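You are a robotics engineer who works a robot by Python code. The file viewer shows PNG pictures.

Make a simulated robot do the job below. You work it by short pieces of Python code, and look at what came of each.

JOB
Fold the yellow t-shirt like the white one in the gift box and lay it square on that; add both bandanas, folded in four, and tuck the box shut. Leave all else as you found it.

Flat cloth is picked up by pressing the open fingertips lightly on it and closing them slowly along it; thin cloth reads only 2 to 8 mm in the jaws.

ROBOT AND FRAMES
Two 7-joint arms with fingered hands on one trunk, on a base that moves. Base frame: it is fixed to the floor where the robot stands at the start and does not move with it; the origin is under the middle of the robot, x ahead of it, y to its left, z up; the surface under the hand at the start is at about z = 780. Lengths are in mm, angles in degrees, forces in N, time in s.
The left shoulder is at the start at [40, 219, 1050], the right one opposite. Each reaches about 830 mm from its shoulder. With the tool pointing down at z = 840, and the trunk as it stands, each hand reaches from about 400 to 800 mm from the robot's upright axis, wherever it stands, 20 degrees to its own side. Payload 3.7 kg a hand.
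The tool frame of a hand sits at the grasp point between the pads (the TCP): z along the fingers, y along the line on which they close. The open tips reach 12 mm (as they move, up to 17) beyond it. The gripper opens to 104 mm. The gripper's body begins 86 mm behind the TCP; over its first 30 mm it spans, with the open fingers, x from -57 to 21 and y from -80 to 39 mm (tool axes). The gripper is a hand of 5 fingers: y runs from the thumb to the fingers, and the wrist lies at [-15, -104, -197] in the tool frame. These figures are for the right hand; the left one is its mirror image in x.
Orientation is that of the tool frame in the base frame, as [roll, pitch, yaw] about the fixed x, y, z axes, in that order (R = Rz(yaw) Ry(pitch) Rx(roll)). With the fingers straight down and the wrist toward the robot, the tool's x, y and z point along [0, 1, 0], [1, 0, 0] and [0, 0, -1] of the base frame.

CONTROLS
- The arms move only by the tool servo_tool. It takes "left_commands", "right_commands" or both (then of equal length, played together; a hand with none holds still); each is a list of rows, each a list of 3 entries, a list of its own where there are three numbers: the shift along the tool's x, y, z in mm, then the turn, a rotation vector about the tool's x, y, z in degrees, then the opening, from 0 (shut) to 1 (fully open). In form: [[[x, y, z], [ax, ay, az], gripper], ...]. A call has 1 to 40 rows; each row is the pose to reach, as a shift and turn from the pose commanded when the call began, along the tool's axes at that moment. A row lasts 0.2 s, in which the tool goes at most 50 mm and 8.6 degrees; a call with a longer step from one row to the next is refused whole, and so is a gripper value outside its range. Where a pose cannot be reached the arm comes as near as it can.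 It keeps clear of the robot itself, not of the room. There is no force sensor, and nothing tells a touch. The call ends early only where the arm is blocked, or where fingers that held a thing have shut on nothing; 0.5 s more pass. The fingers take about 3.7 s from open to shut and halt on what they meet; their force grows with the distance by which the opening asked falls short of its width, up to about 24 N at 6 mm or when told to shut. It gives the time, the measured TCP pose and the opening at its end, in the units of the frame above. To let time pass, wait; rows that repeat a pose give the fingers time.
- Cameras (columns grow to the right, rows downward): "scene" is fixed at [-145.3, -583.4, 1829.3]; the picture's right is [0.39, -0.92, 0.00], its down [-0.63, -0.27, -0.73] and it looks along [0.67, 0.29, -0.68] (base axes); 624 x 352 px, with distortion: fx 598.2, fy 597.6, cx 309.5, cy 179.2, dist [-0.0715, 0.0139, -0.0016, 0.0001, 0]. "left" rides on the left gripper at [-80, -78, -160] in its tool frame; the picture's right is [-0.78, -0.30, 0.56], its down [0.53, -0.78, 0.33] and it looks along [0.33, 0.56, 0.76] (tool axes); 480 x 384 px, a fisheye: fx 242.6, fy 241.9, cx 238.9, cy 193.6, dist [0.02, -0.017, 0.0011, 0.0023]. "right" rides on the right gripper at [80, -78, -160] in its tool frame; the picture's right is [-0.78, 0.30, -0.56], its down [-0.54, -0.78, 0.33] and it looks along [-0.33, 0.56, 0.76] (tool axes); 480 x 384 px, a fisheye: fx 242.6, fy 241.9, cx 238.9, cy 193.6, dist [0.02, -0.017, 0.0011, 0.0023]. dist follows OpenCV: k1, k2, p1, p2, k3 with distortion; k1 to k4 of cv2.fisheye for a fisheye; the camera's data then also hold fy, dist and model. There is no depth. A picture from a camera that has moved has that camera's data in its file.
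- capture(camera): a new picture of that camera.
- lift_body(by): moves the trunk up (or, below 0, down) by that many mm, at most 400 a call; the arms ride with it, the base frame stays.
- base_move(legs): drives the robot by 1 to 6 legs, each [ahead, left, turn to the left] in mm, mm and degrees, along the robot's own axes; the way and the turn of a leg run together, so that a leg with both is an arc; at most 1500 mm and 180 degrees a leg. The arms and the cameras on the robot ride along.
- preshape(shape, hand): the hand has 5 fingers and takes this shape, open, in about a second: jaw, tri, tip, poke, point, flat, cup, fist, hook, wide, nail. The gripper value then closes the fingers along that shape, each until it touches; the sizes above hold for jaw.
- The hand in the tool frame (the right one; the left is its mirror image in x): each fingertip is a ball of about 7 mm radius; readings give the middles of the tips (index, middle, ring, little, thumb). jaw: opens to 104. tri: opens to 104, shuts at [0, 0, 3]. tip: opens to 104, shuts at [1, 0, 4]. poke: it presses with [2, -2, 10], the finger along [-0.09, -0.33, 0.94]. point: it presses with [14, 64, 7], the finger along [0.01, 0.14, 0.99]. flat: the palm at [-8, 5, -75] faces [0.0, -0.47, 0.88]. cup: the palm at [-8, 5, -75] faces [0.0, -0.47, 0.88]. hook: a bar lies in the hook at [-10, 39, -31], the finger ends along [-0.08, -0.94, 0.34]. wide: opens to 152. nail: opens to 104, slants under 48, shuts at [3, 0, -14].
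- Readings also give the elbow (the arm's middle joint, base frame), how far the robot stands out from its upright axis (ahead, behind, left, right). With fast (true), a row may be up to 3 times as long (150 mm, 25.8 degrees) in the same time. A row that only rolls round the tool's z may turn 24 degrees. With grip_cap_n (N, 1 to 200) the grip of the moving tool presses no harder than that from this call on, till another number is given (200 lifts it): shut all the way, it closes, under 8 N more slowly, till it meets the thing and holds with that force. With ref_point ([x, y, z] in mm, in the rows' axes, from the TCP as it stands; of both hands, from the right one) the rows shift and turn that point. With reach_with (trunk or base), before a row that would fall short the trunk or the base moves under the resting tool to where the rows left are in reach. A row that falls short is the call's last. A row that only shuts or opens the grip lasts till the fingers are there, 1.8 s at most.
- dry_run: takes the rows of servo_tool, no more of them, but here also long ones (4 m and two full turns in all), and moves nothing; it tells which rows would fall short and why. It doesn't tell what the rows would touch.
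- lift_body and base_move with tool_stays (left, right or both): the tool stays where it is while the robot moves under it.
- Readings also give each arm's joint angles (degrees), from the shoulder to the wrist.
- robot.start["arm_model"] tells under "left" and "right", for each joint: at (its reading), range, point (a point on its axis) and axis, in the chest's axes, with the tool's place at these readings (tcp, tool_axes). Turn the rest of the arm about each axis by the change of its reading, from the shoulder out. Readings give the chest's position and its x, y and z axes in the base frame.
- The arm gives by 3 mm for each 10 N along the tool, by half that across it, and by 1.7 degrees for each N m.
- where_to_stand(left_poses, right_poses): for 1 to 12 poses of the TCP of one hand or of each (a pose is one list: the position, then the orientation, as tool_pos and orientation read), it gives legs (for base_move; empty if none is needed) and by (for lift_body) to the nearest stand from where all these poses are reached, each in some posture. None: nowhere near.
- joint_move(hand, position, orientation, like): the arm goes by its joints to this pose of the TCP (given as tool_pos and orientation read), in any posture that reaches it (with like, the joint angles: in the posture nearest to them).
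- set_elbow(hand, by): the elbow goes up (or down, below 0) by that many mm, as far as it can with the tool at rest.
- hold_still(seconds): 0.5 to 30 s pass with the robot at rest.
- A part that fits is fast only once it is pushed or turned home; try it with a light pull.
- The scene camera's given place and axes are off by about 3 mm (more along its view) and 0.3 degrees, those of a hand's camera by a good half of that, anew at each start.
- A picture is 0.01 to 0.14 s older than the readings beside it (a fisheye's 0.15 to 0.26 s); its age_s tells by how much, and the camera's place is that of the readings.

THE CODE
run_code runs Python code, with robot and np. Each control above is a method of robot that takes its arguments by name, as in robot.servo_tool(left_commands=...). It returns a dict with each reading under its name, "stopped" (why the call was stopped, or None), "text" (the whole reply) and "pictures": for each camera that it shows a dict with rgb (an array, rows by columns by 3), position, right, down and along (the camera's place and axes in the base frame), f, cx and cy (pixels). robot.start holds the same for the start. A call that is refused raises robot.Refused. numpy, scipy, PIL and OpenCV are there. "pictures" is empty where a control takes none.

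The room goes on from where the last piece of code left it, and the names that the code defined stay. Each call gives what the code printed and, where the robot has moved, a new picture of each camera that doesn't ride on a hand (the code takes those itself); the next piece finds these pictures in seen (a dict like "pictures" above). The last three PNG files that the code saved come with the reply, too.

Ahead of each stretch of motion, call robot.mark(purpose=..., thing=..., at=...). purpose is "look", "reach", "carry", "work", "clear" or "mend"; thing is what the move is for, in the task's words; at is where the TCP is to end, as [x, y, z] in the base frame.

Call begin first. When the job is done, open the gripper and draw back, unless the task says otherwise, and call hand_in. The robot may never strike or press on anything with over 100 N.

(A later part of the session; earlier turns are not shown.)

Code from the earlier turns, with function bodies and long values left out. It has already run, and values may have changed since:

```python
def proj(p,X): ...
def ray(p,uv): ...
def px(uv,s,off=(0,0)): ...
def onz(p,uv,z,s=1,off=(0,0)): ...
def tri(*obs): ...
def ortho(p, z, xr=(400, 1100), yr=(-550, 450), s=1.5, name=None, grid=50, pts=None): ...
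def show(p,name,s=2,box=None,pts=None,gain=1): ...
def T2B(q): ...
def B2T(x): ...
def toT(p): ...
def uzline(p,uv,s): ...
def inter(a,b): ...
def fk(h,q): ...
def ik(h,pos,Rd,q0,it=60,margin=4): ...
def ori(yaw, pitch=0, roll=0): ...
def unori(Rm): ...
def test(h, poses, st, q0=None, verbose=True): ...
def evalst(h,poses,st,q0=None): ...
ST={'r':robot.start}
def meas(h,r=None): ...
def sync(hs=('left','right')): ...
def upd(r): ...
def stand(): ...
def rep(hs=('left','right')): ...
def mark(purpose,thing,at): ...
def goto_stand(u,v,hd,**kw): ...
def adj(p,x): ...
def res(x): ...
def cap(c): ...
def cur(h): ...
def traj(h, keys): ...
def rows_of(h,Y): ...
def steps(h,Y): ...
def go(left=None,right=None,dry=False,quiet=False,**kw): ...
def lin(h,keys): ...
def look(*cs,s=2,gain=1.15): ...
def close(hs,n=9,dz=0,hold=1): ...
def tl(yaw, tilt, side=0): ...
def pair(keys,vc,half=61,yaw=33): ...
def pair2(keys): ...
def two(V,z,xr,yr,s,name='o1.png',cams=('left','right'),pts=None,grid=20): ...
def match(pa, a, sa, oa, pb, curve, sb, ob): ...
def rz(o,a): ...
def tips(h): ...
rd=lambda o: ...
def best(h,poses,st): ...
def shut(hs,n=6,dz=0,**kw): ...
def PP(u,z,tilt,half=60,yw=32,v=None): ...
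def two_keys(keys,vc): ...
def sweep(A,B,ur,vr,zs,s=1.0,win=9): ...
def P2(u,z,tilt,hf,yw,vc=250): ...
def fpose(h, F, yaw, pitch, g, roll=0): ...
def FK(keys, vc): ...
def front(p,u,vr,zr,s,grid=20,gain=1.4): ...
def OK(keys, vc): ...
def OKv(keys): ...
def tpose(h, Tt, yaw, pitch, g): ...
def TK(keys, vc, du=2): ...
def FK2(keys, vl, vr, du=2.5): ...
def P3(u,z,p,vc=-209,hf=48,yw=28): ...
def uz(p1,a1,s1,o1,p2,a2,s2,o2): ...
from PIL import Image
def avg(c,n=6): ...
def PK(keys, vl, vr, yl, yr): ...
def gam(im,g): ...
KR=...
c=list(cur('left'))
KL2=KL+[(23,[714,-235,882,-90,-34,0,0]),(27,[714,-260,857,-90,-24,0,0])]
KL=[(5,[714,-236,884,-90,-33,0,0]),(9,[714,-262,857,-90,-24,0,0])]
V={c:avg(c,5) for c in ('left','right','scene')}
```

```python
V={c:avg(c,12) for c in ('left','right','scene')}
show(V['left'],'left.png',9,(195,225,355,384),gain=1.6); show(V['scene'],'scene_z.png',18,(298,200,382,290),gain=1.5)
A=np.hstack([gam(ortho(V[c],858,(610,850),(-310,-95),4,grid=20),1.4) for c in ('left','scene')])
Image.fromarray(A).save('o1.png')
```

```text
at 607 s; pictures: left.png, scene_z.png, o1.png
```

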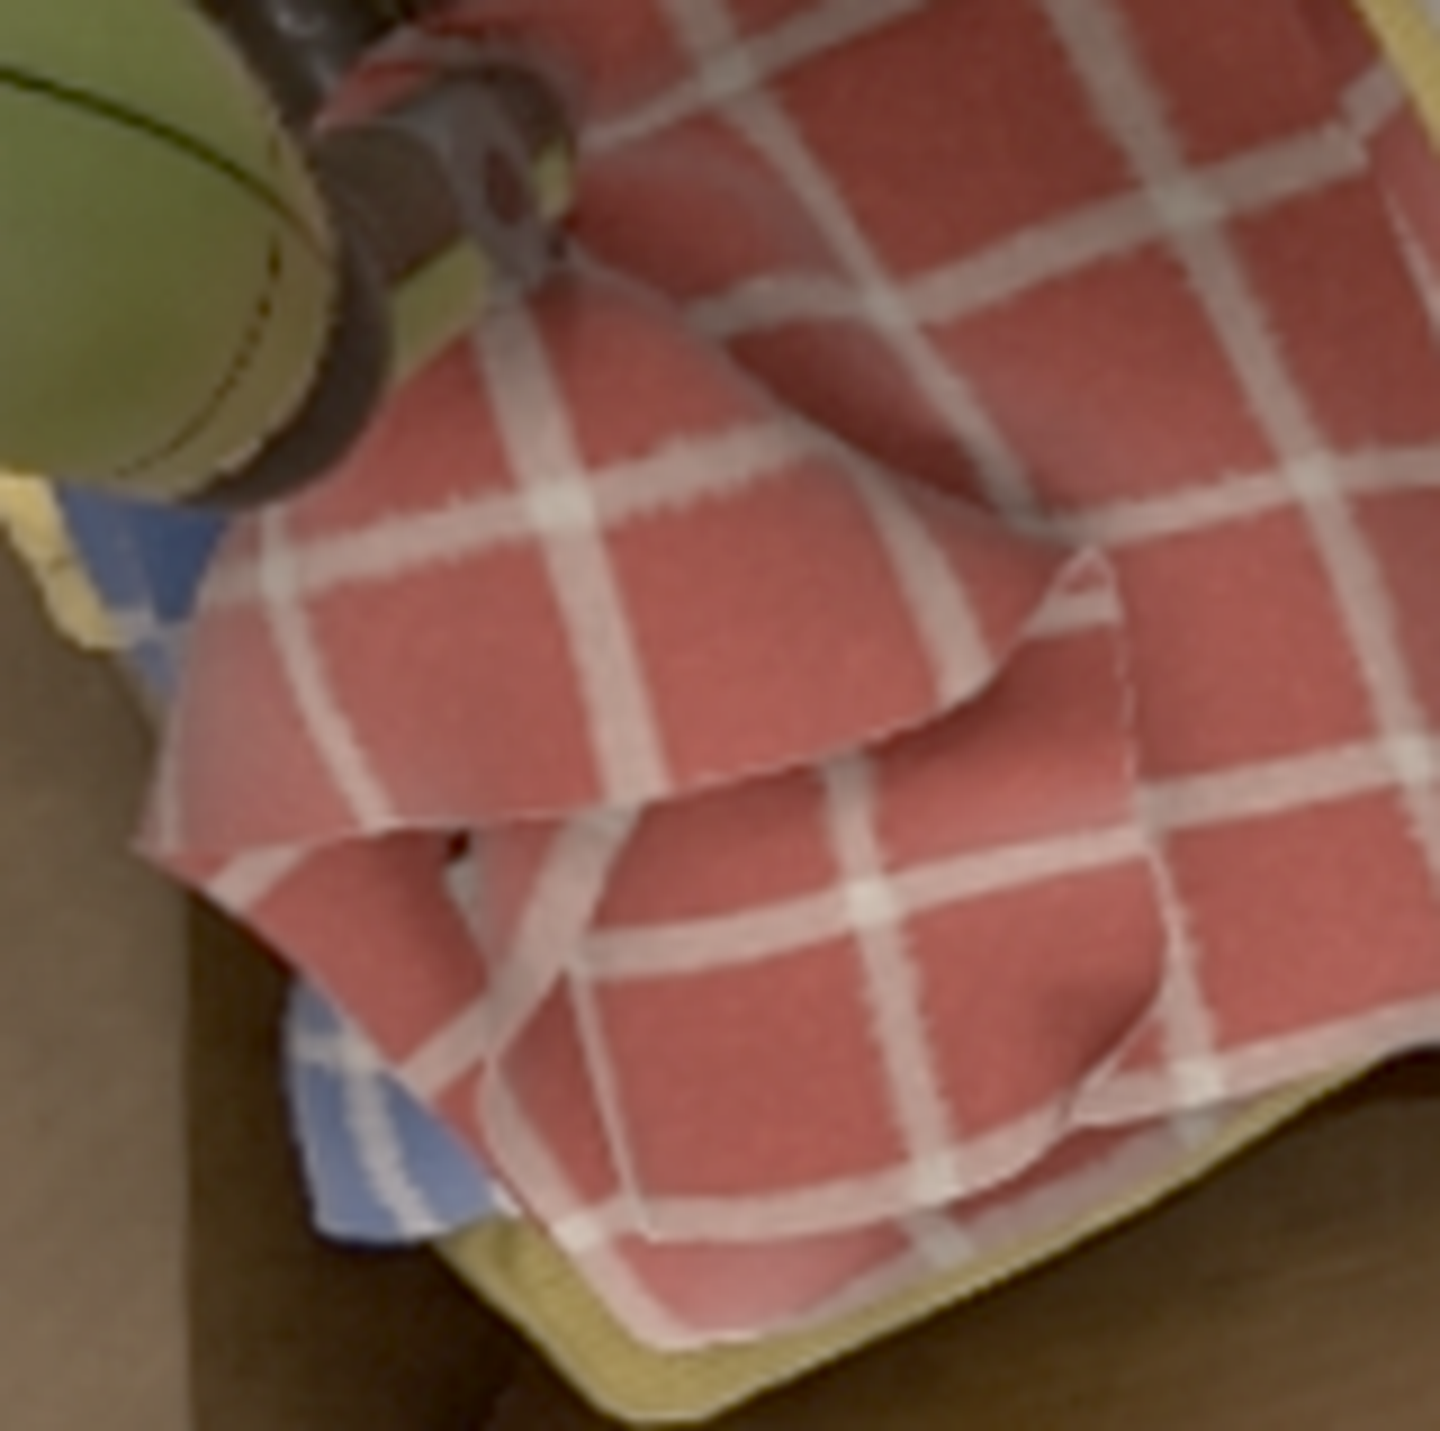

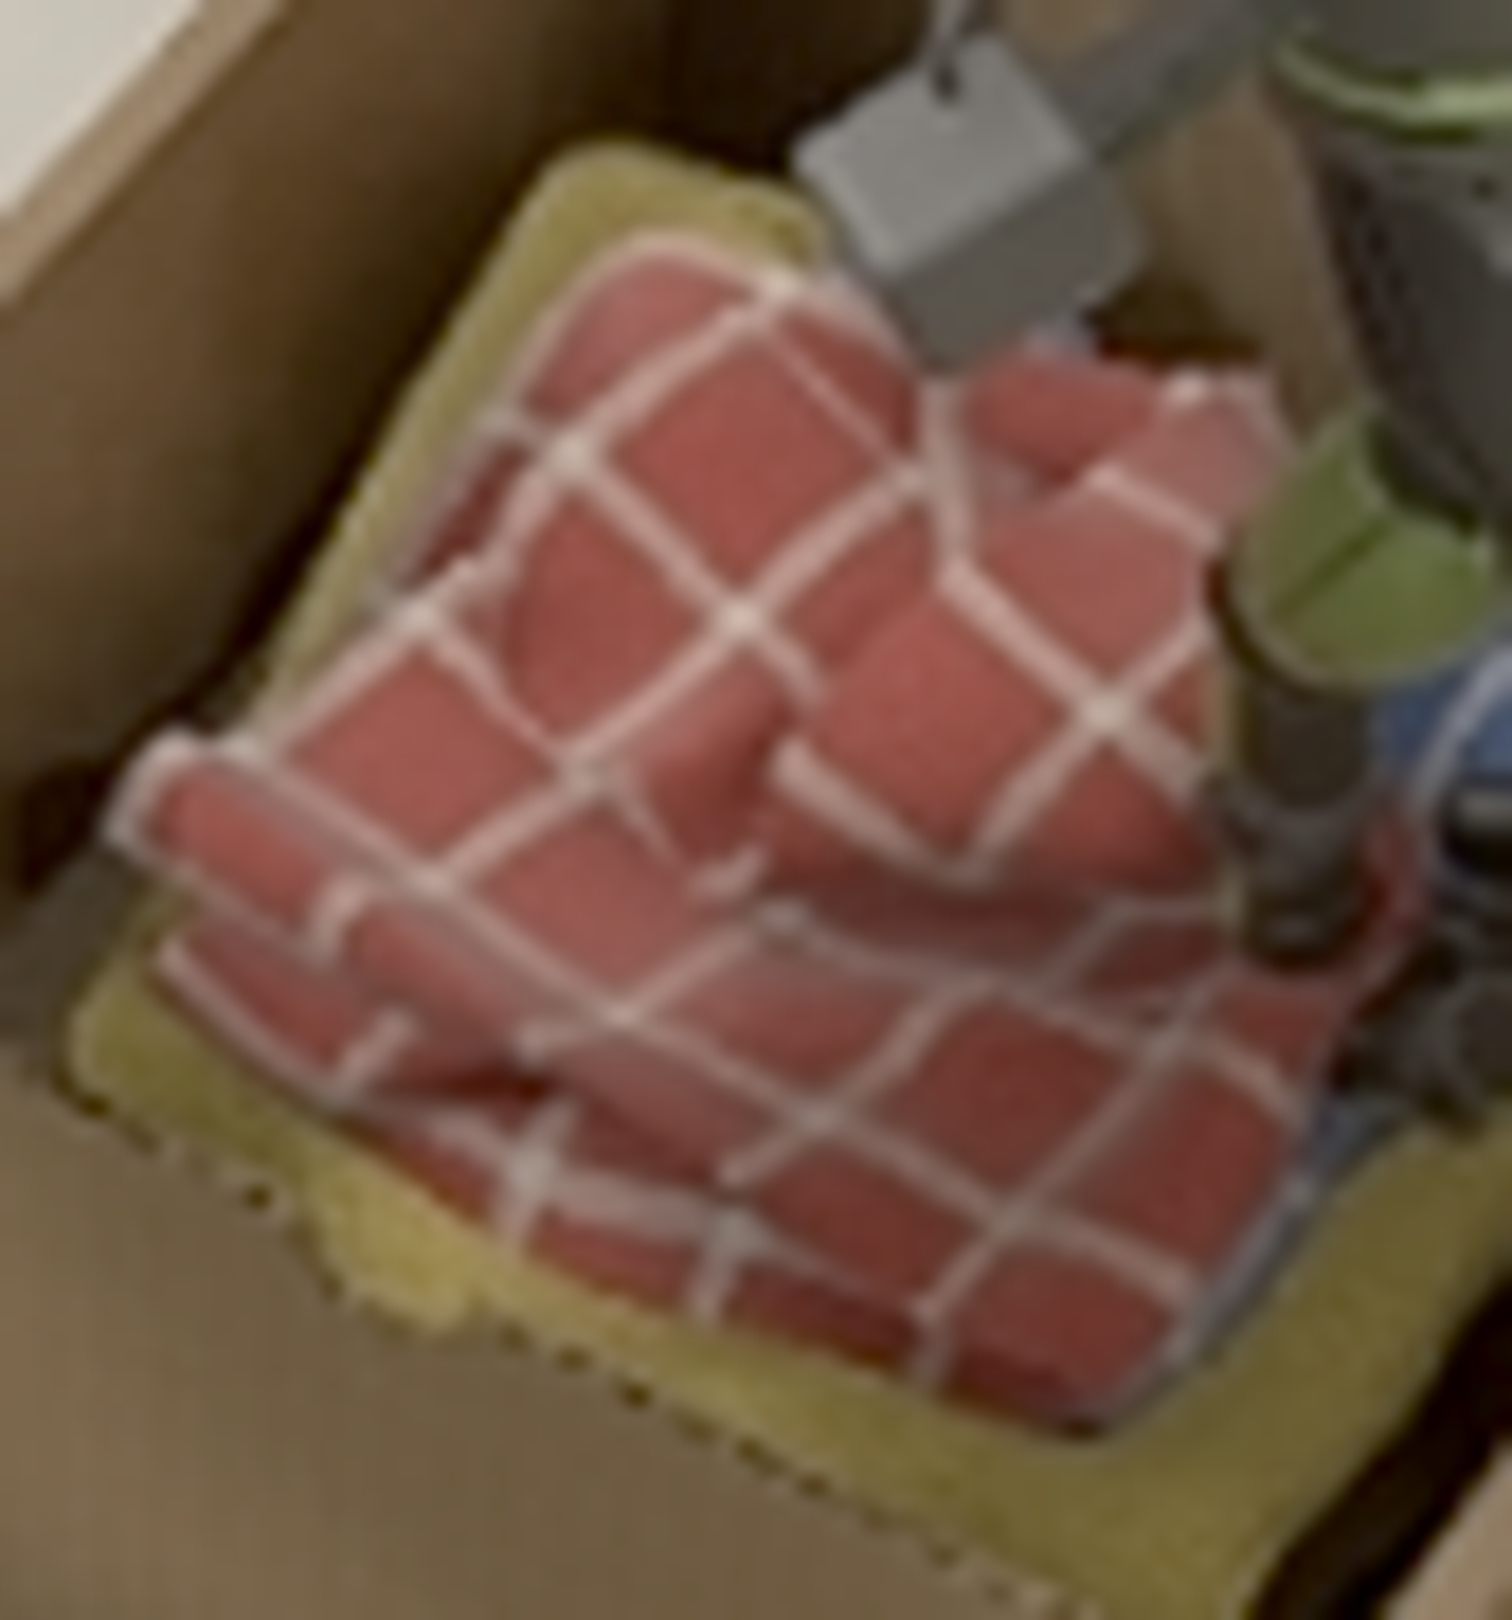

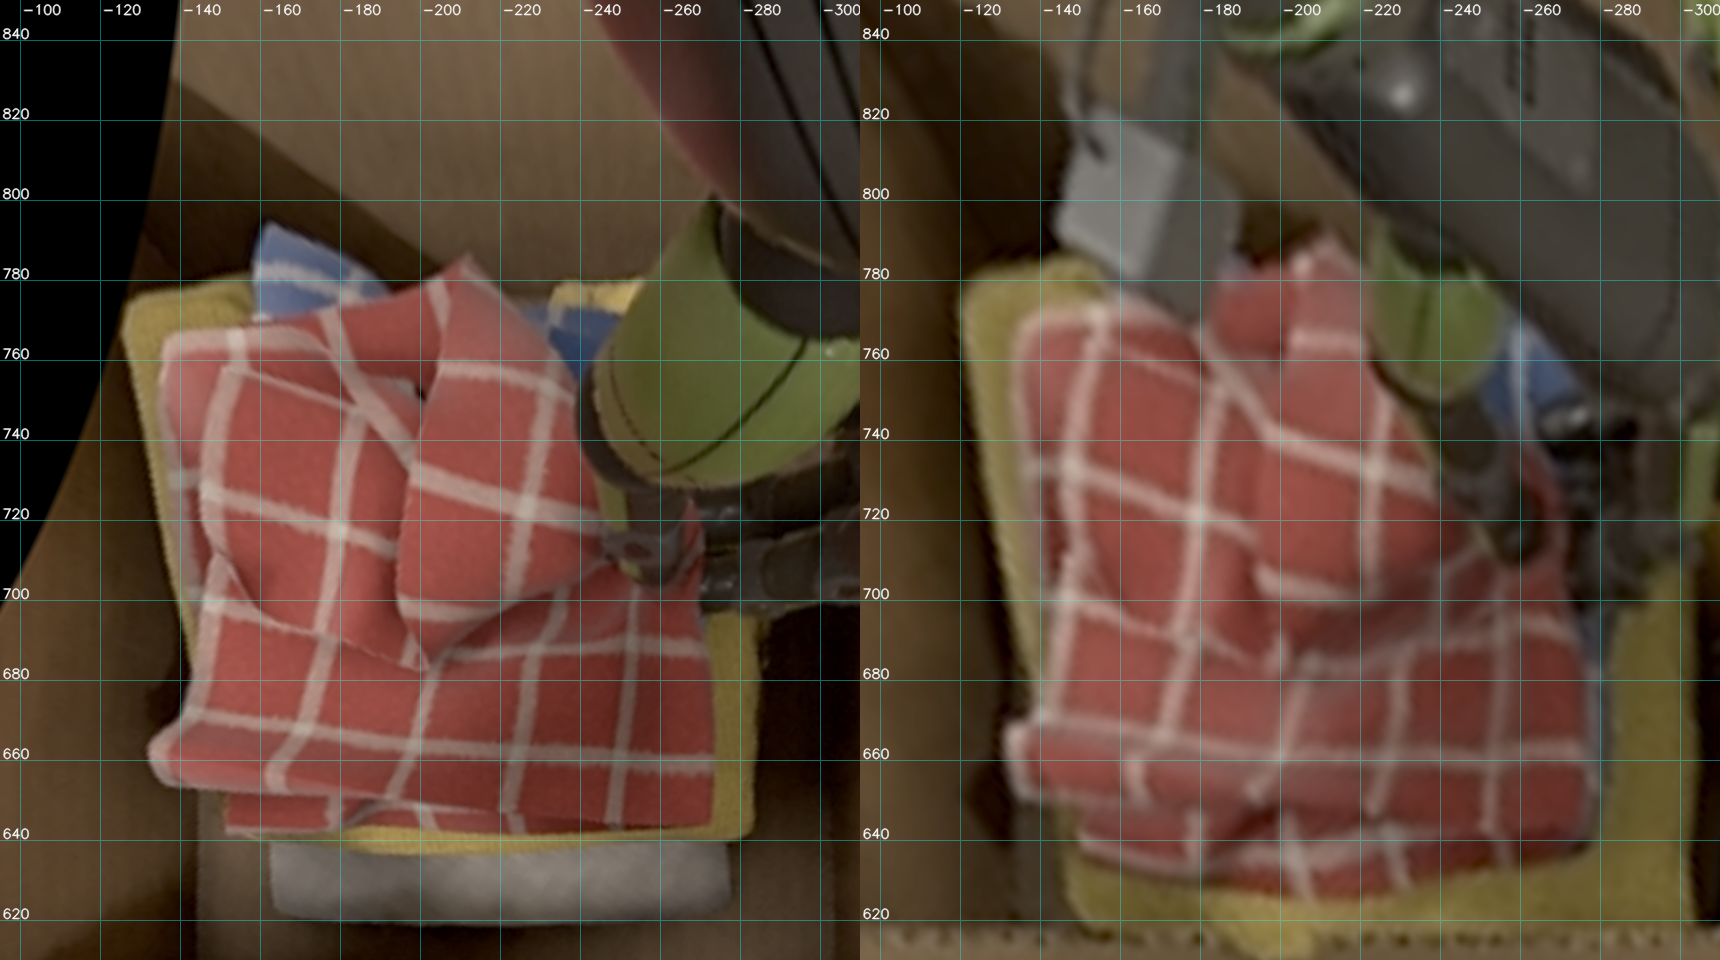

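```python
oL=(195,225);oS=(298,200)
for n,a,b in [('near1',(1310,475),(625,1020)),('near2',(1410,760),(435,880)),('near3',(1195,205),(820,1125)),('near4',(885,305),(975,975)),('wingX',(562,505),(1100,715)),('wingE2',(965,690),(790,760)),('wingE3',(635,795),(958,580)),('wingE4',(372,825),(1100,478)),('flapX1',(868,900),(745,615)),('flapX2',(935,1180),(578,455)),('fold',(572,960),(910,480)),('crestend',(135,850),(1255,375)),('apex',(1095,550),(700,890)),('inner',(580,1235),(778,285)),('flapE',(1145,835),(575,770)),('nearE',(1195,1080),(428,612))]:
    print(n,tri((V['left'],a,9,oL),(V['scene'],b,18,oS)))
print(np.round(tips('left'),1))
```

```text
near1 (array([ 664.8, -197.5,  852.2]), [0.7, 0.7])
near2 (array([ 668.6, -169.3,  855.1]), [0.2, 0.2])
near3 (array([ 662. , -224.7,  854.2]), [1.6, 1.6])
near4 (array([ 688.2, -230.2,  858.1]), [1.1, 1.1])
wingX (array([ 712.4, -231.3,  881.2]), [1.3, 1.3])
wingE2 (array([ 693.7, -201.3,  873.2]), [1.0, 1.0])
wingE3 (array([ 714.7, -210.2,  890.5]), [1.4, 1.4])
wingE4 (array([ 742.7, -213.4,  883.2]), [1.6, 1.6])
flapX1 (array([ 710.7, -185.8,  872.5]), [0.0, 0.0])
flapX2 (array([ 718. , -158.1,  876.4]), [0.7, 0.7])
fold (array([ 731.7, -195.1,  882.9]), [0.5, 0.5])
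crestend (array([ 789.8, -211.1,  856.4]), [1.4, 1.4])
apex (array([ 682.6, -199.5,  857.7]), [1.9, 1.9])
inner (array([ 746. , -168.5,  886.2]), [1.5, 1.5])
flapE (array([ 692.9, -173.5,  854.2]), [0.3, 0.3])
nearE (array([ 698.5, -149.7,  861.4]), [0.7, 0.7])
[[ 707.8 -270.8  849.6]
 [ 725.5 -270.   850.1]
 [ 742.9 -268.   853.3]
 [ 757.9 -276.1  864.4]
 [ 713.7 -257.6  858.5]]
at 607 s; pictures: none, as the robot has not moved
```

```python
KL=[(3,[714,-262,860,-90,-22,0,.15]),(6,[700,-256,898,-90,-14,0,.22]),(10,[650,-205,897,-90,-2,0,.38]),(12,[641,-193,879,-90,0,0,.38]),
    (14,[660,-193,870,-90,0,0,.38]),(16,[684,-196,864,-90,0,0,.38]),(24,[776,-222,865,-90,0,0,.38])]
d=go(left=KL,dry=True)
test('left',[k[1] for k in KL],stand(),ST['r']['left_joint angles'])
```

```text
{'left': (np.float64(21.7), np.float64(3.5))}
every row is in reach
left fingertips at the last pose, as now bent (base frame): [[715.0, -370.0, 862.0], [732.0, -372.0, 862.0], [749.0, -372.0, 864.0], [763.0, -377.0, 877.0], [722.0, -356.0, 865.0]]
left [714, -262, 860, -90, -22, 0, 0.15] err 0.0 [ 83. -12. -92.  35.  95. -71. -32.] elbow [ 565.    2. 1114.] wrist [ 729. -239. 1082.]
left [700, -256, 898, -90, -14, 0, 0.22] err 0.0 [ 85.  -0. -90.  56.  95. -67. -23.] elbow [ 591.   63. 1127.] wrist [ 715. -202. 1115.]
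left [650, -205, 897, -90, -2, 0, 0.38] err 0.0 [ 82.  21. -89.  90.  89. -54. -11.] elbow [ 600.  179. 1109.] wrist [ 665. -107. 1098.]
left [641, -193, 879, -90, 0, 0, 0.38] err 0.0 [ 79.  24. -89.  94.  86. -50. -10.] elbow [ 596.  198. 1095.] wrist [ 656.  -88. 1076.]
left [660, -193, 870, -90, 0, 0, 0.38] err 0.0 [ 77.  23. -88.  89.  88. -51. -16.] elbow [ 595.  193. 1088.] wrist [ 675.  -88. 1067.]
left [684, -196, 864, -90, 0, 0, 0.38] err 0.0 [ 76.  21. -87.  82.  91. -51. -22.] elbow [ 595.  182. 1083.] wrist [ 699.  -91. 1061.]
left [776, -222, 865, -90, 0, 0, 0.38] err 0.0 [ 77.   6. -81.  45. 102. -59. -47.] elbow [ 592.   98. 1085.] wrist [ 791. -117. 1062.]
at 607 s; pictures: scene
```

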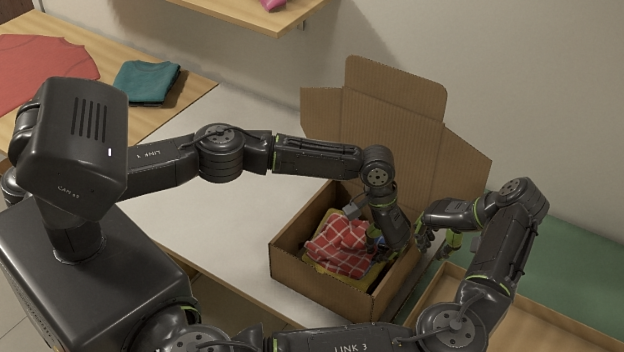

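```python
for rr in (10,-10):
    R_=ori(-90,0,rr); print(rr,np.round(R_@np.array([15,-104,-197.])),np.round(R_@np.array([58,40,-60.])))
```

```text
10 [-19. 104. 197.] [ 47. -40.  69.]
-10 [ 49. 104. 191.] [ 68. -40.  49.]
at 607 s; pictures: none, as the robot has not moved
```

```python
KL=[(3,[714,-262,860,-90,-22,0,.15]),(6,[700,-256,899,-90,-14,0,.22]),(10,[650,-205,898,-90,-2,2,.38]),(12,[643,-193,879,-90,0,3,.38]),
    (14,[662,-193,870,-90,0,4,.38]),(16,[686,-196,863.5,-90,0,6,.38]),(24,[784,-222,864,-90,0,10,.38])]
d=go(left=KL,dry=True)
assert 'every row is in reach' in d['text']
mark('work','red bandana',(784,-222,864))
r=go(left=KL)
V={c:avg(c,6) for c in ('left','right','scene')}
show(V['left'],'left.png',4,(160,100,480,384),gain=1.4); show(V['right'],'right.png',6,(120,60,330,270),gain=1.5); show(V['scene'],'scene_z.png',9,(255,140,420,310),gain=1.3)
```

```text
{'left': (np.float64(21.8), np.float64(3.5))}
every row is in reach
left fingertips at the last pose, as now bent (base frame): [[723.0, -371.0, 860.0], [740.0, -373.0, 863.0], [756.0, -373.0, 868.0], [768.0, -377.0, 884.0], [730.0, -357.0, 864.0]]
t 612.2 stopped None stand [ 201.9  -57.   -12.2 1149.7]
  left [ 783.6 -222.2  864.4] [-90.1  -0.    9.8] w 37.0 | meas-cmd [-0.4 -0.2  0.4] q [ 78  12 -86  59  94 -50 -40] elb [ 597.  126. 1089.]
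  wall 76s
at 612 s; pictures: scene, left.png, right.png, scene_z.png
```

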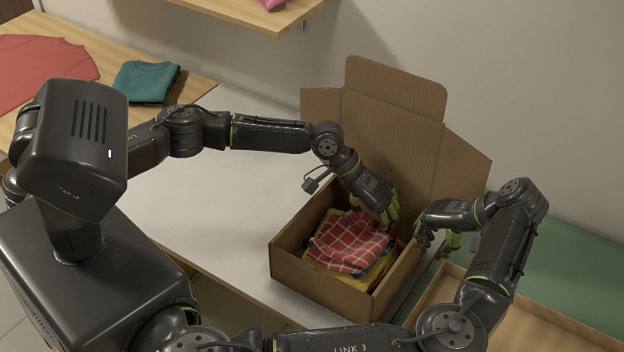

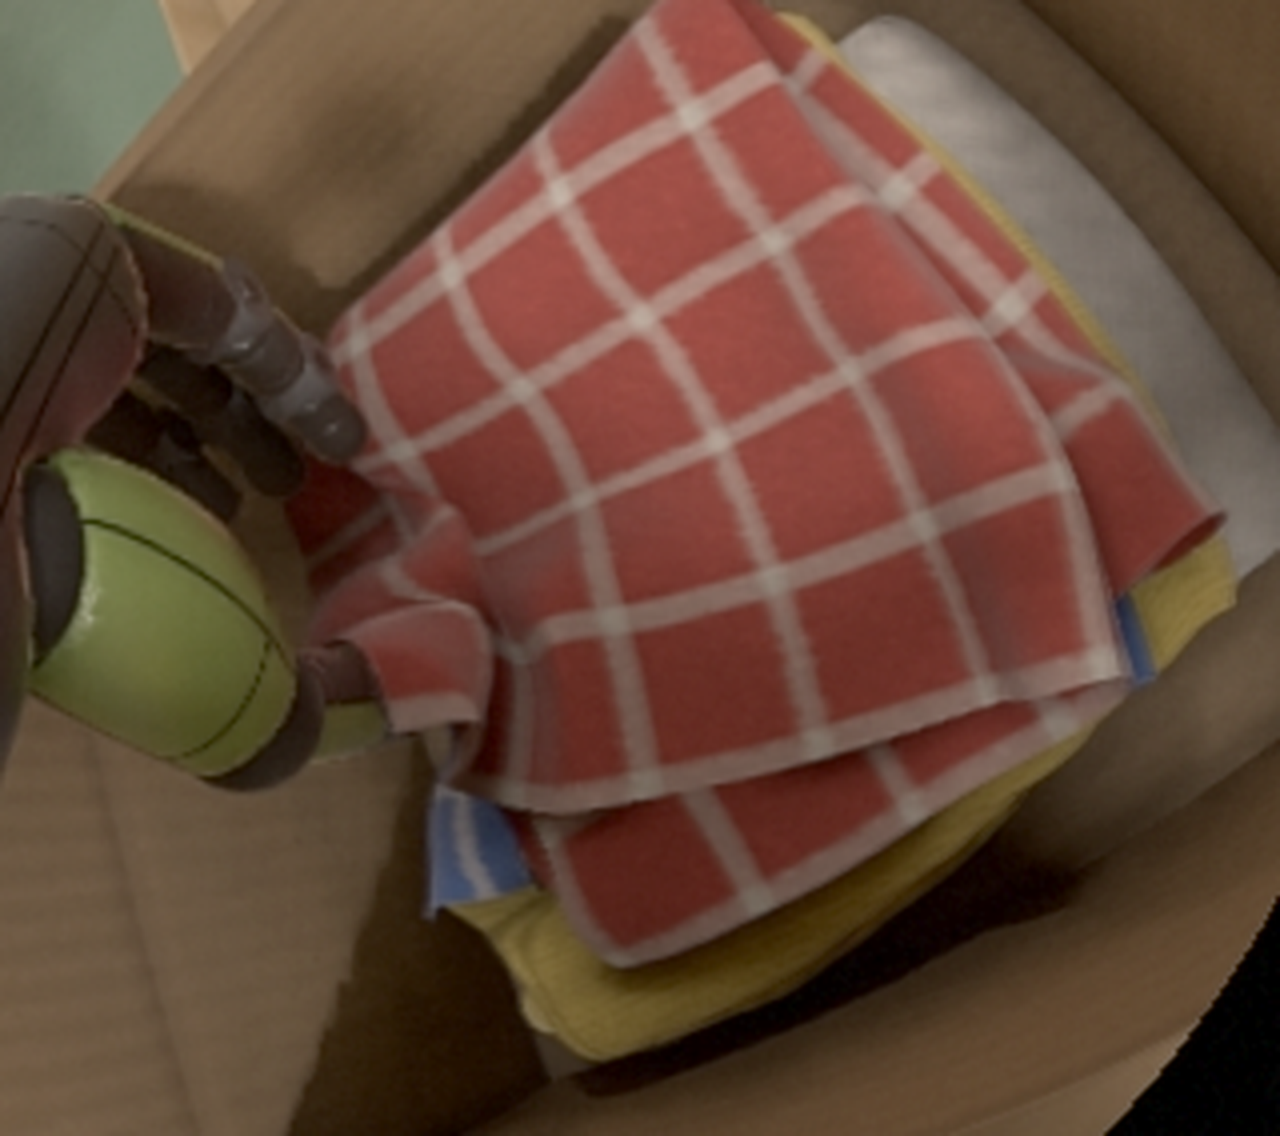

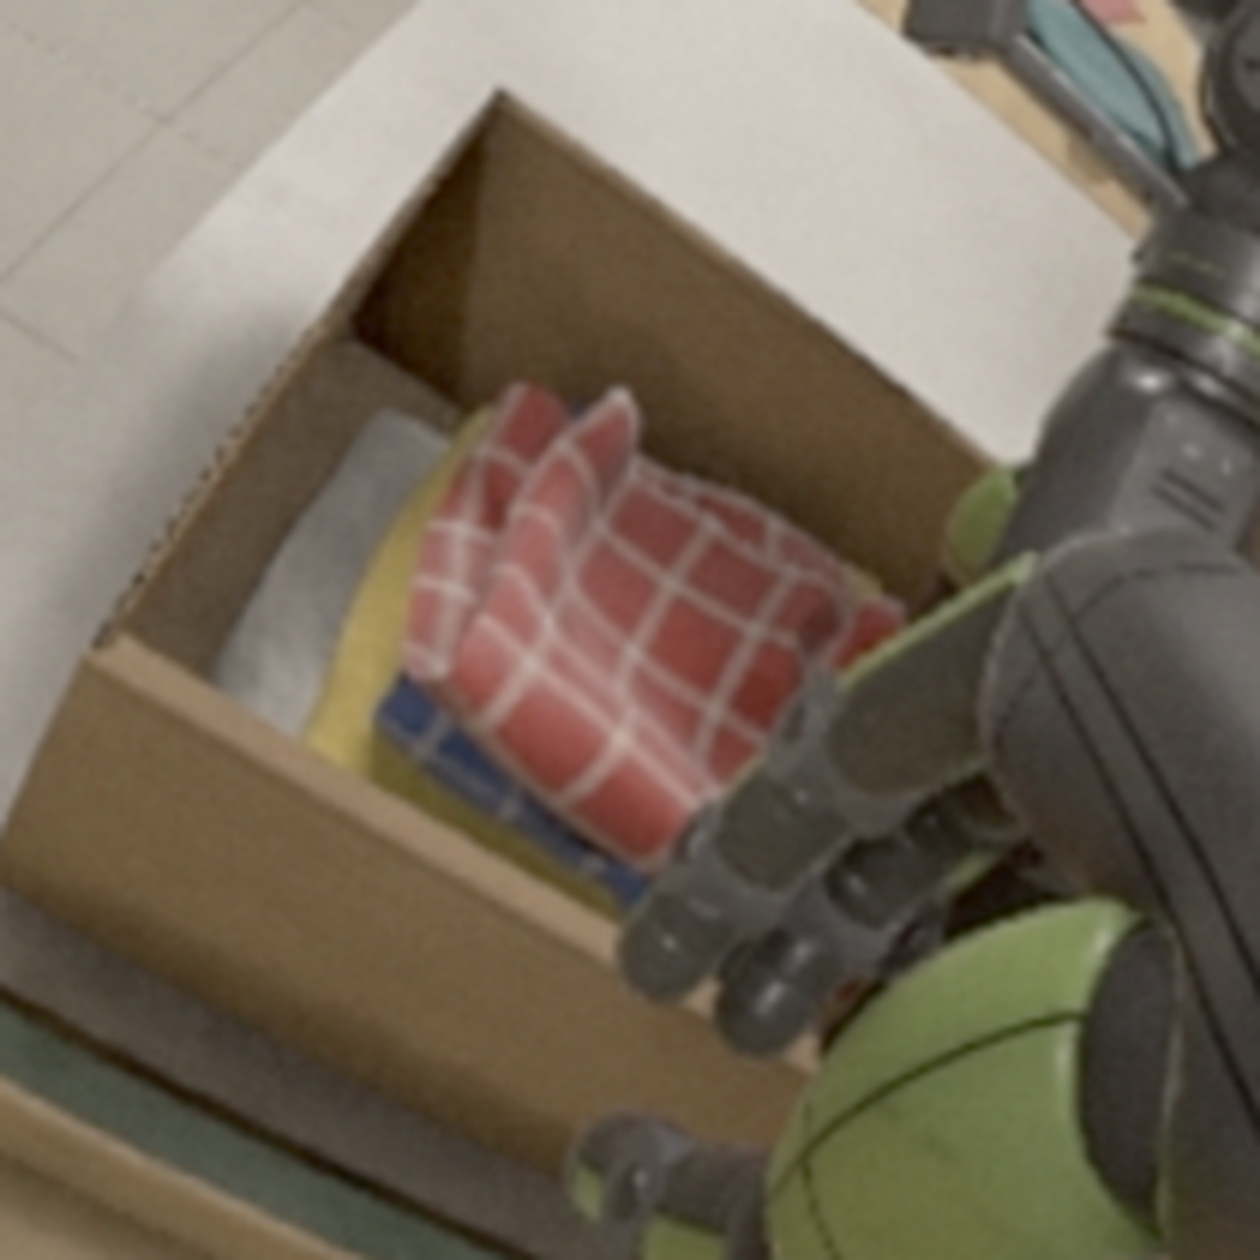

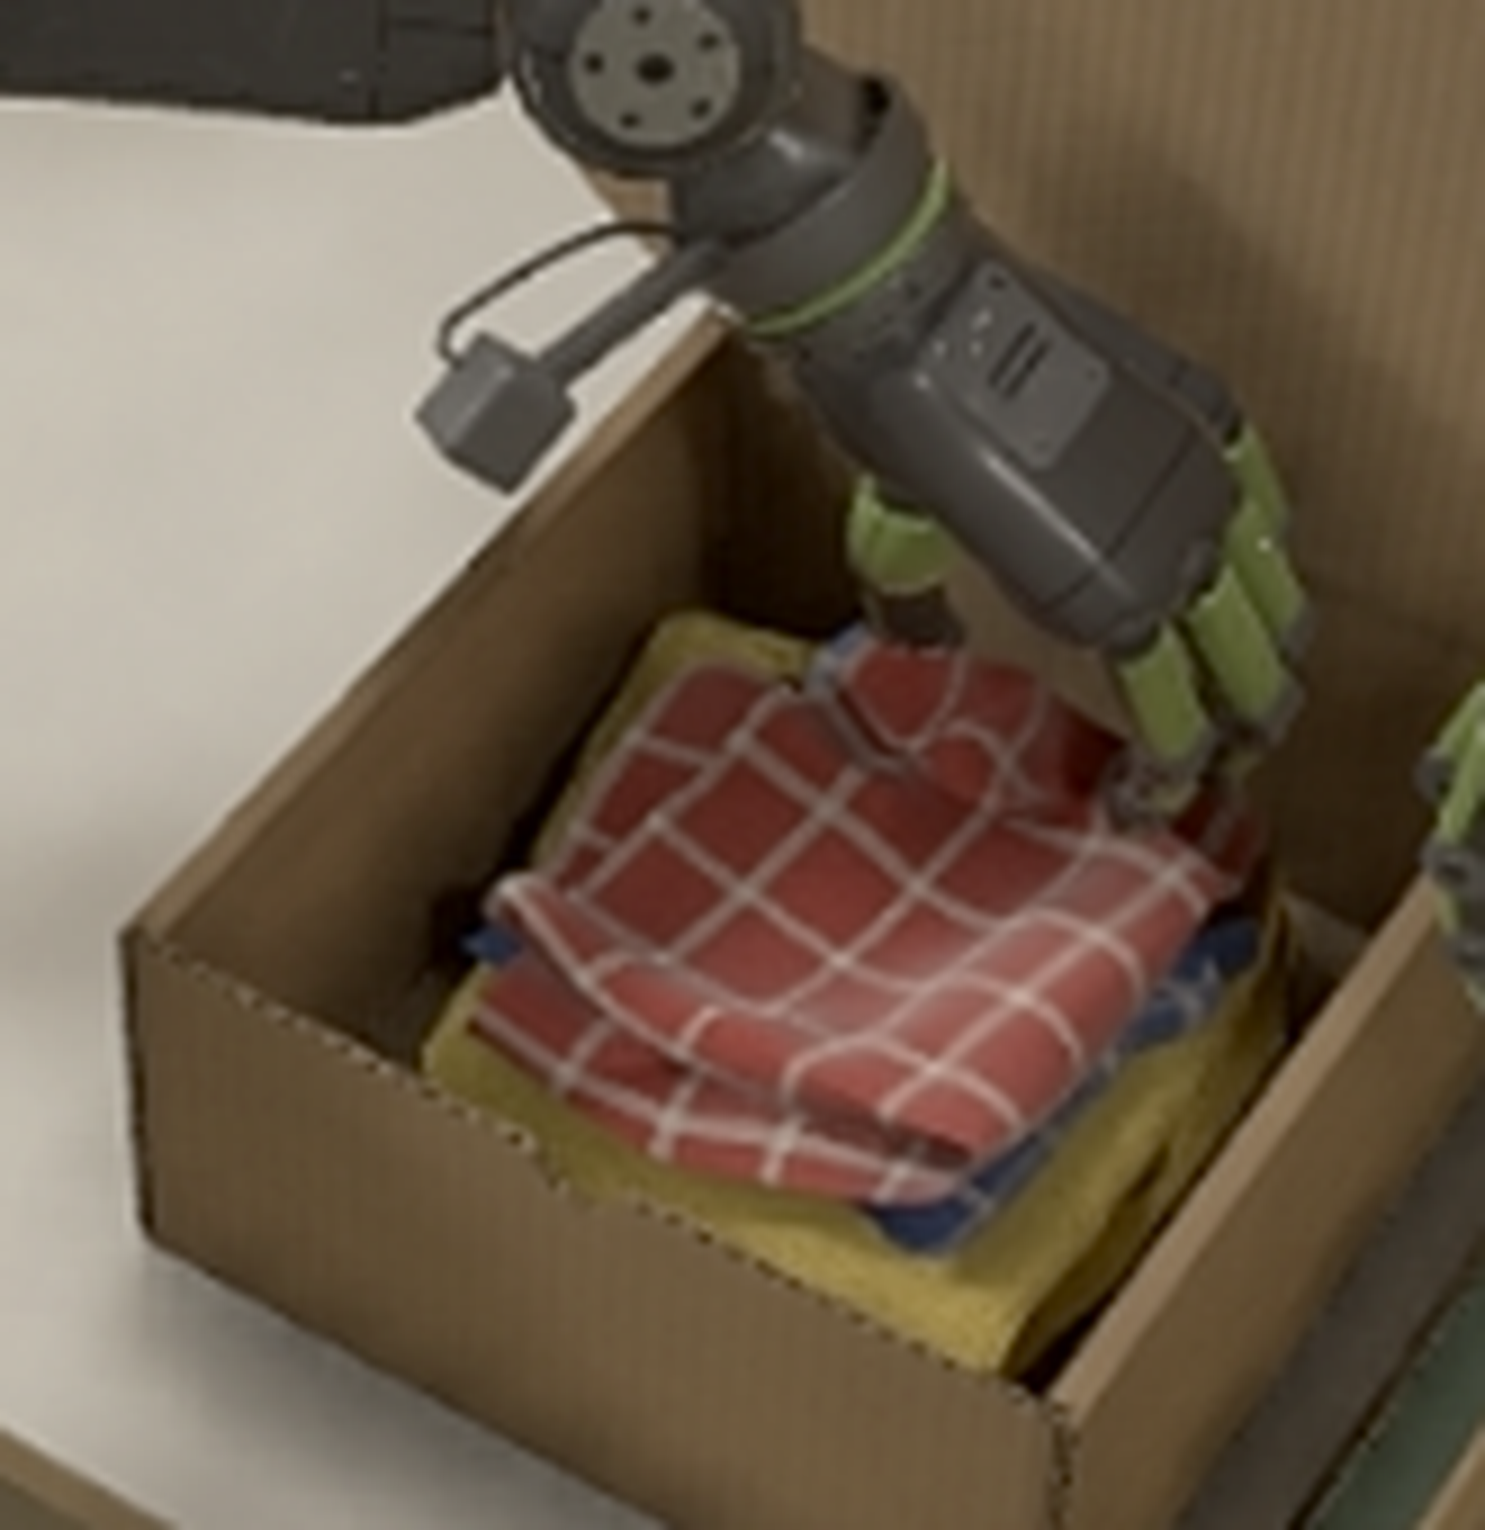

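```python
V={c:avg(c,12) for c in ('left','right','scene')}
show(V['left'],'left.png',13,(215,205,325,345),gain=1.8); show(V['scene'],'scene_z.png',24,(330,195,395,245),gain=1.7)
TL=tips('left'); print(np.round(TL,1))
A=np.hstack([gam(ortho(V[c],858,(610,850),(-310,-95),4,grid=20,pts=list(TL)),1.4) for c in ('left','scene')])
Image.fromarray(A).save('o1.png')
```

```text
[[ 777.9 -249.4  860.3]
 [ 795.4 -249.1  862.1]
 [ 811.7 -248.5  868.2]
 [ 823.3 -252.4  883.3]
 [ 784.3 -195.7  861.6]]
at 612 s; pictures: left.png, scene_z.png, o1.png
```

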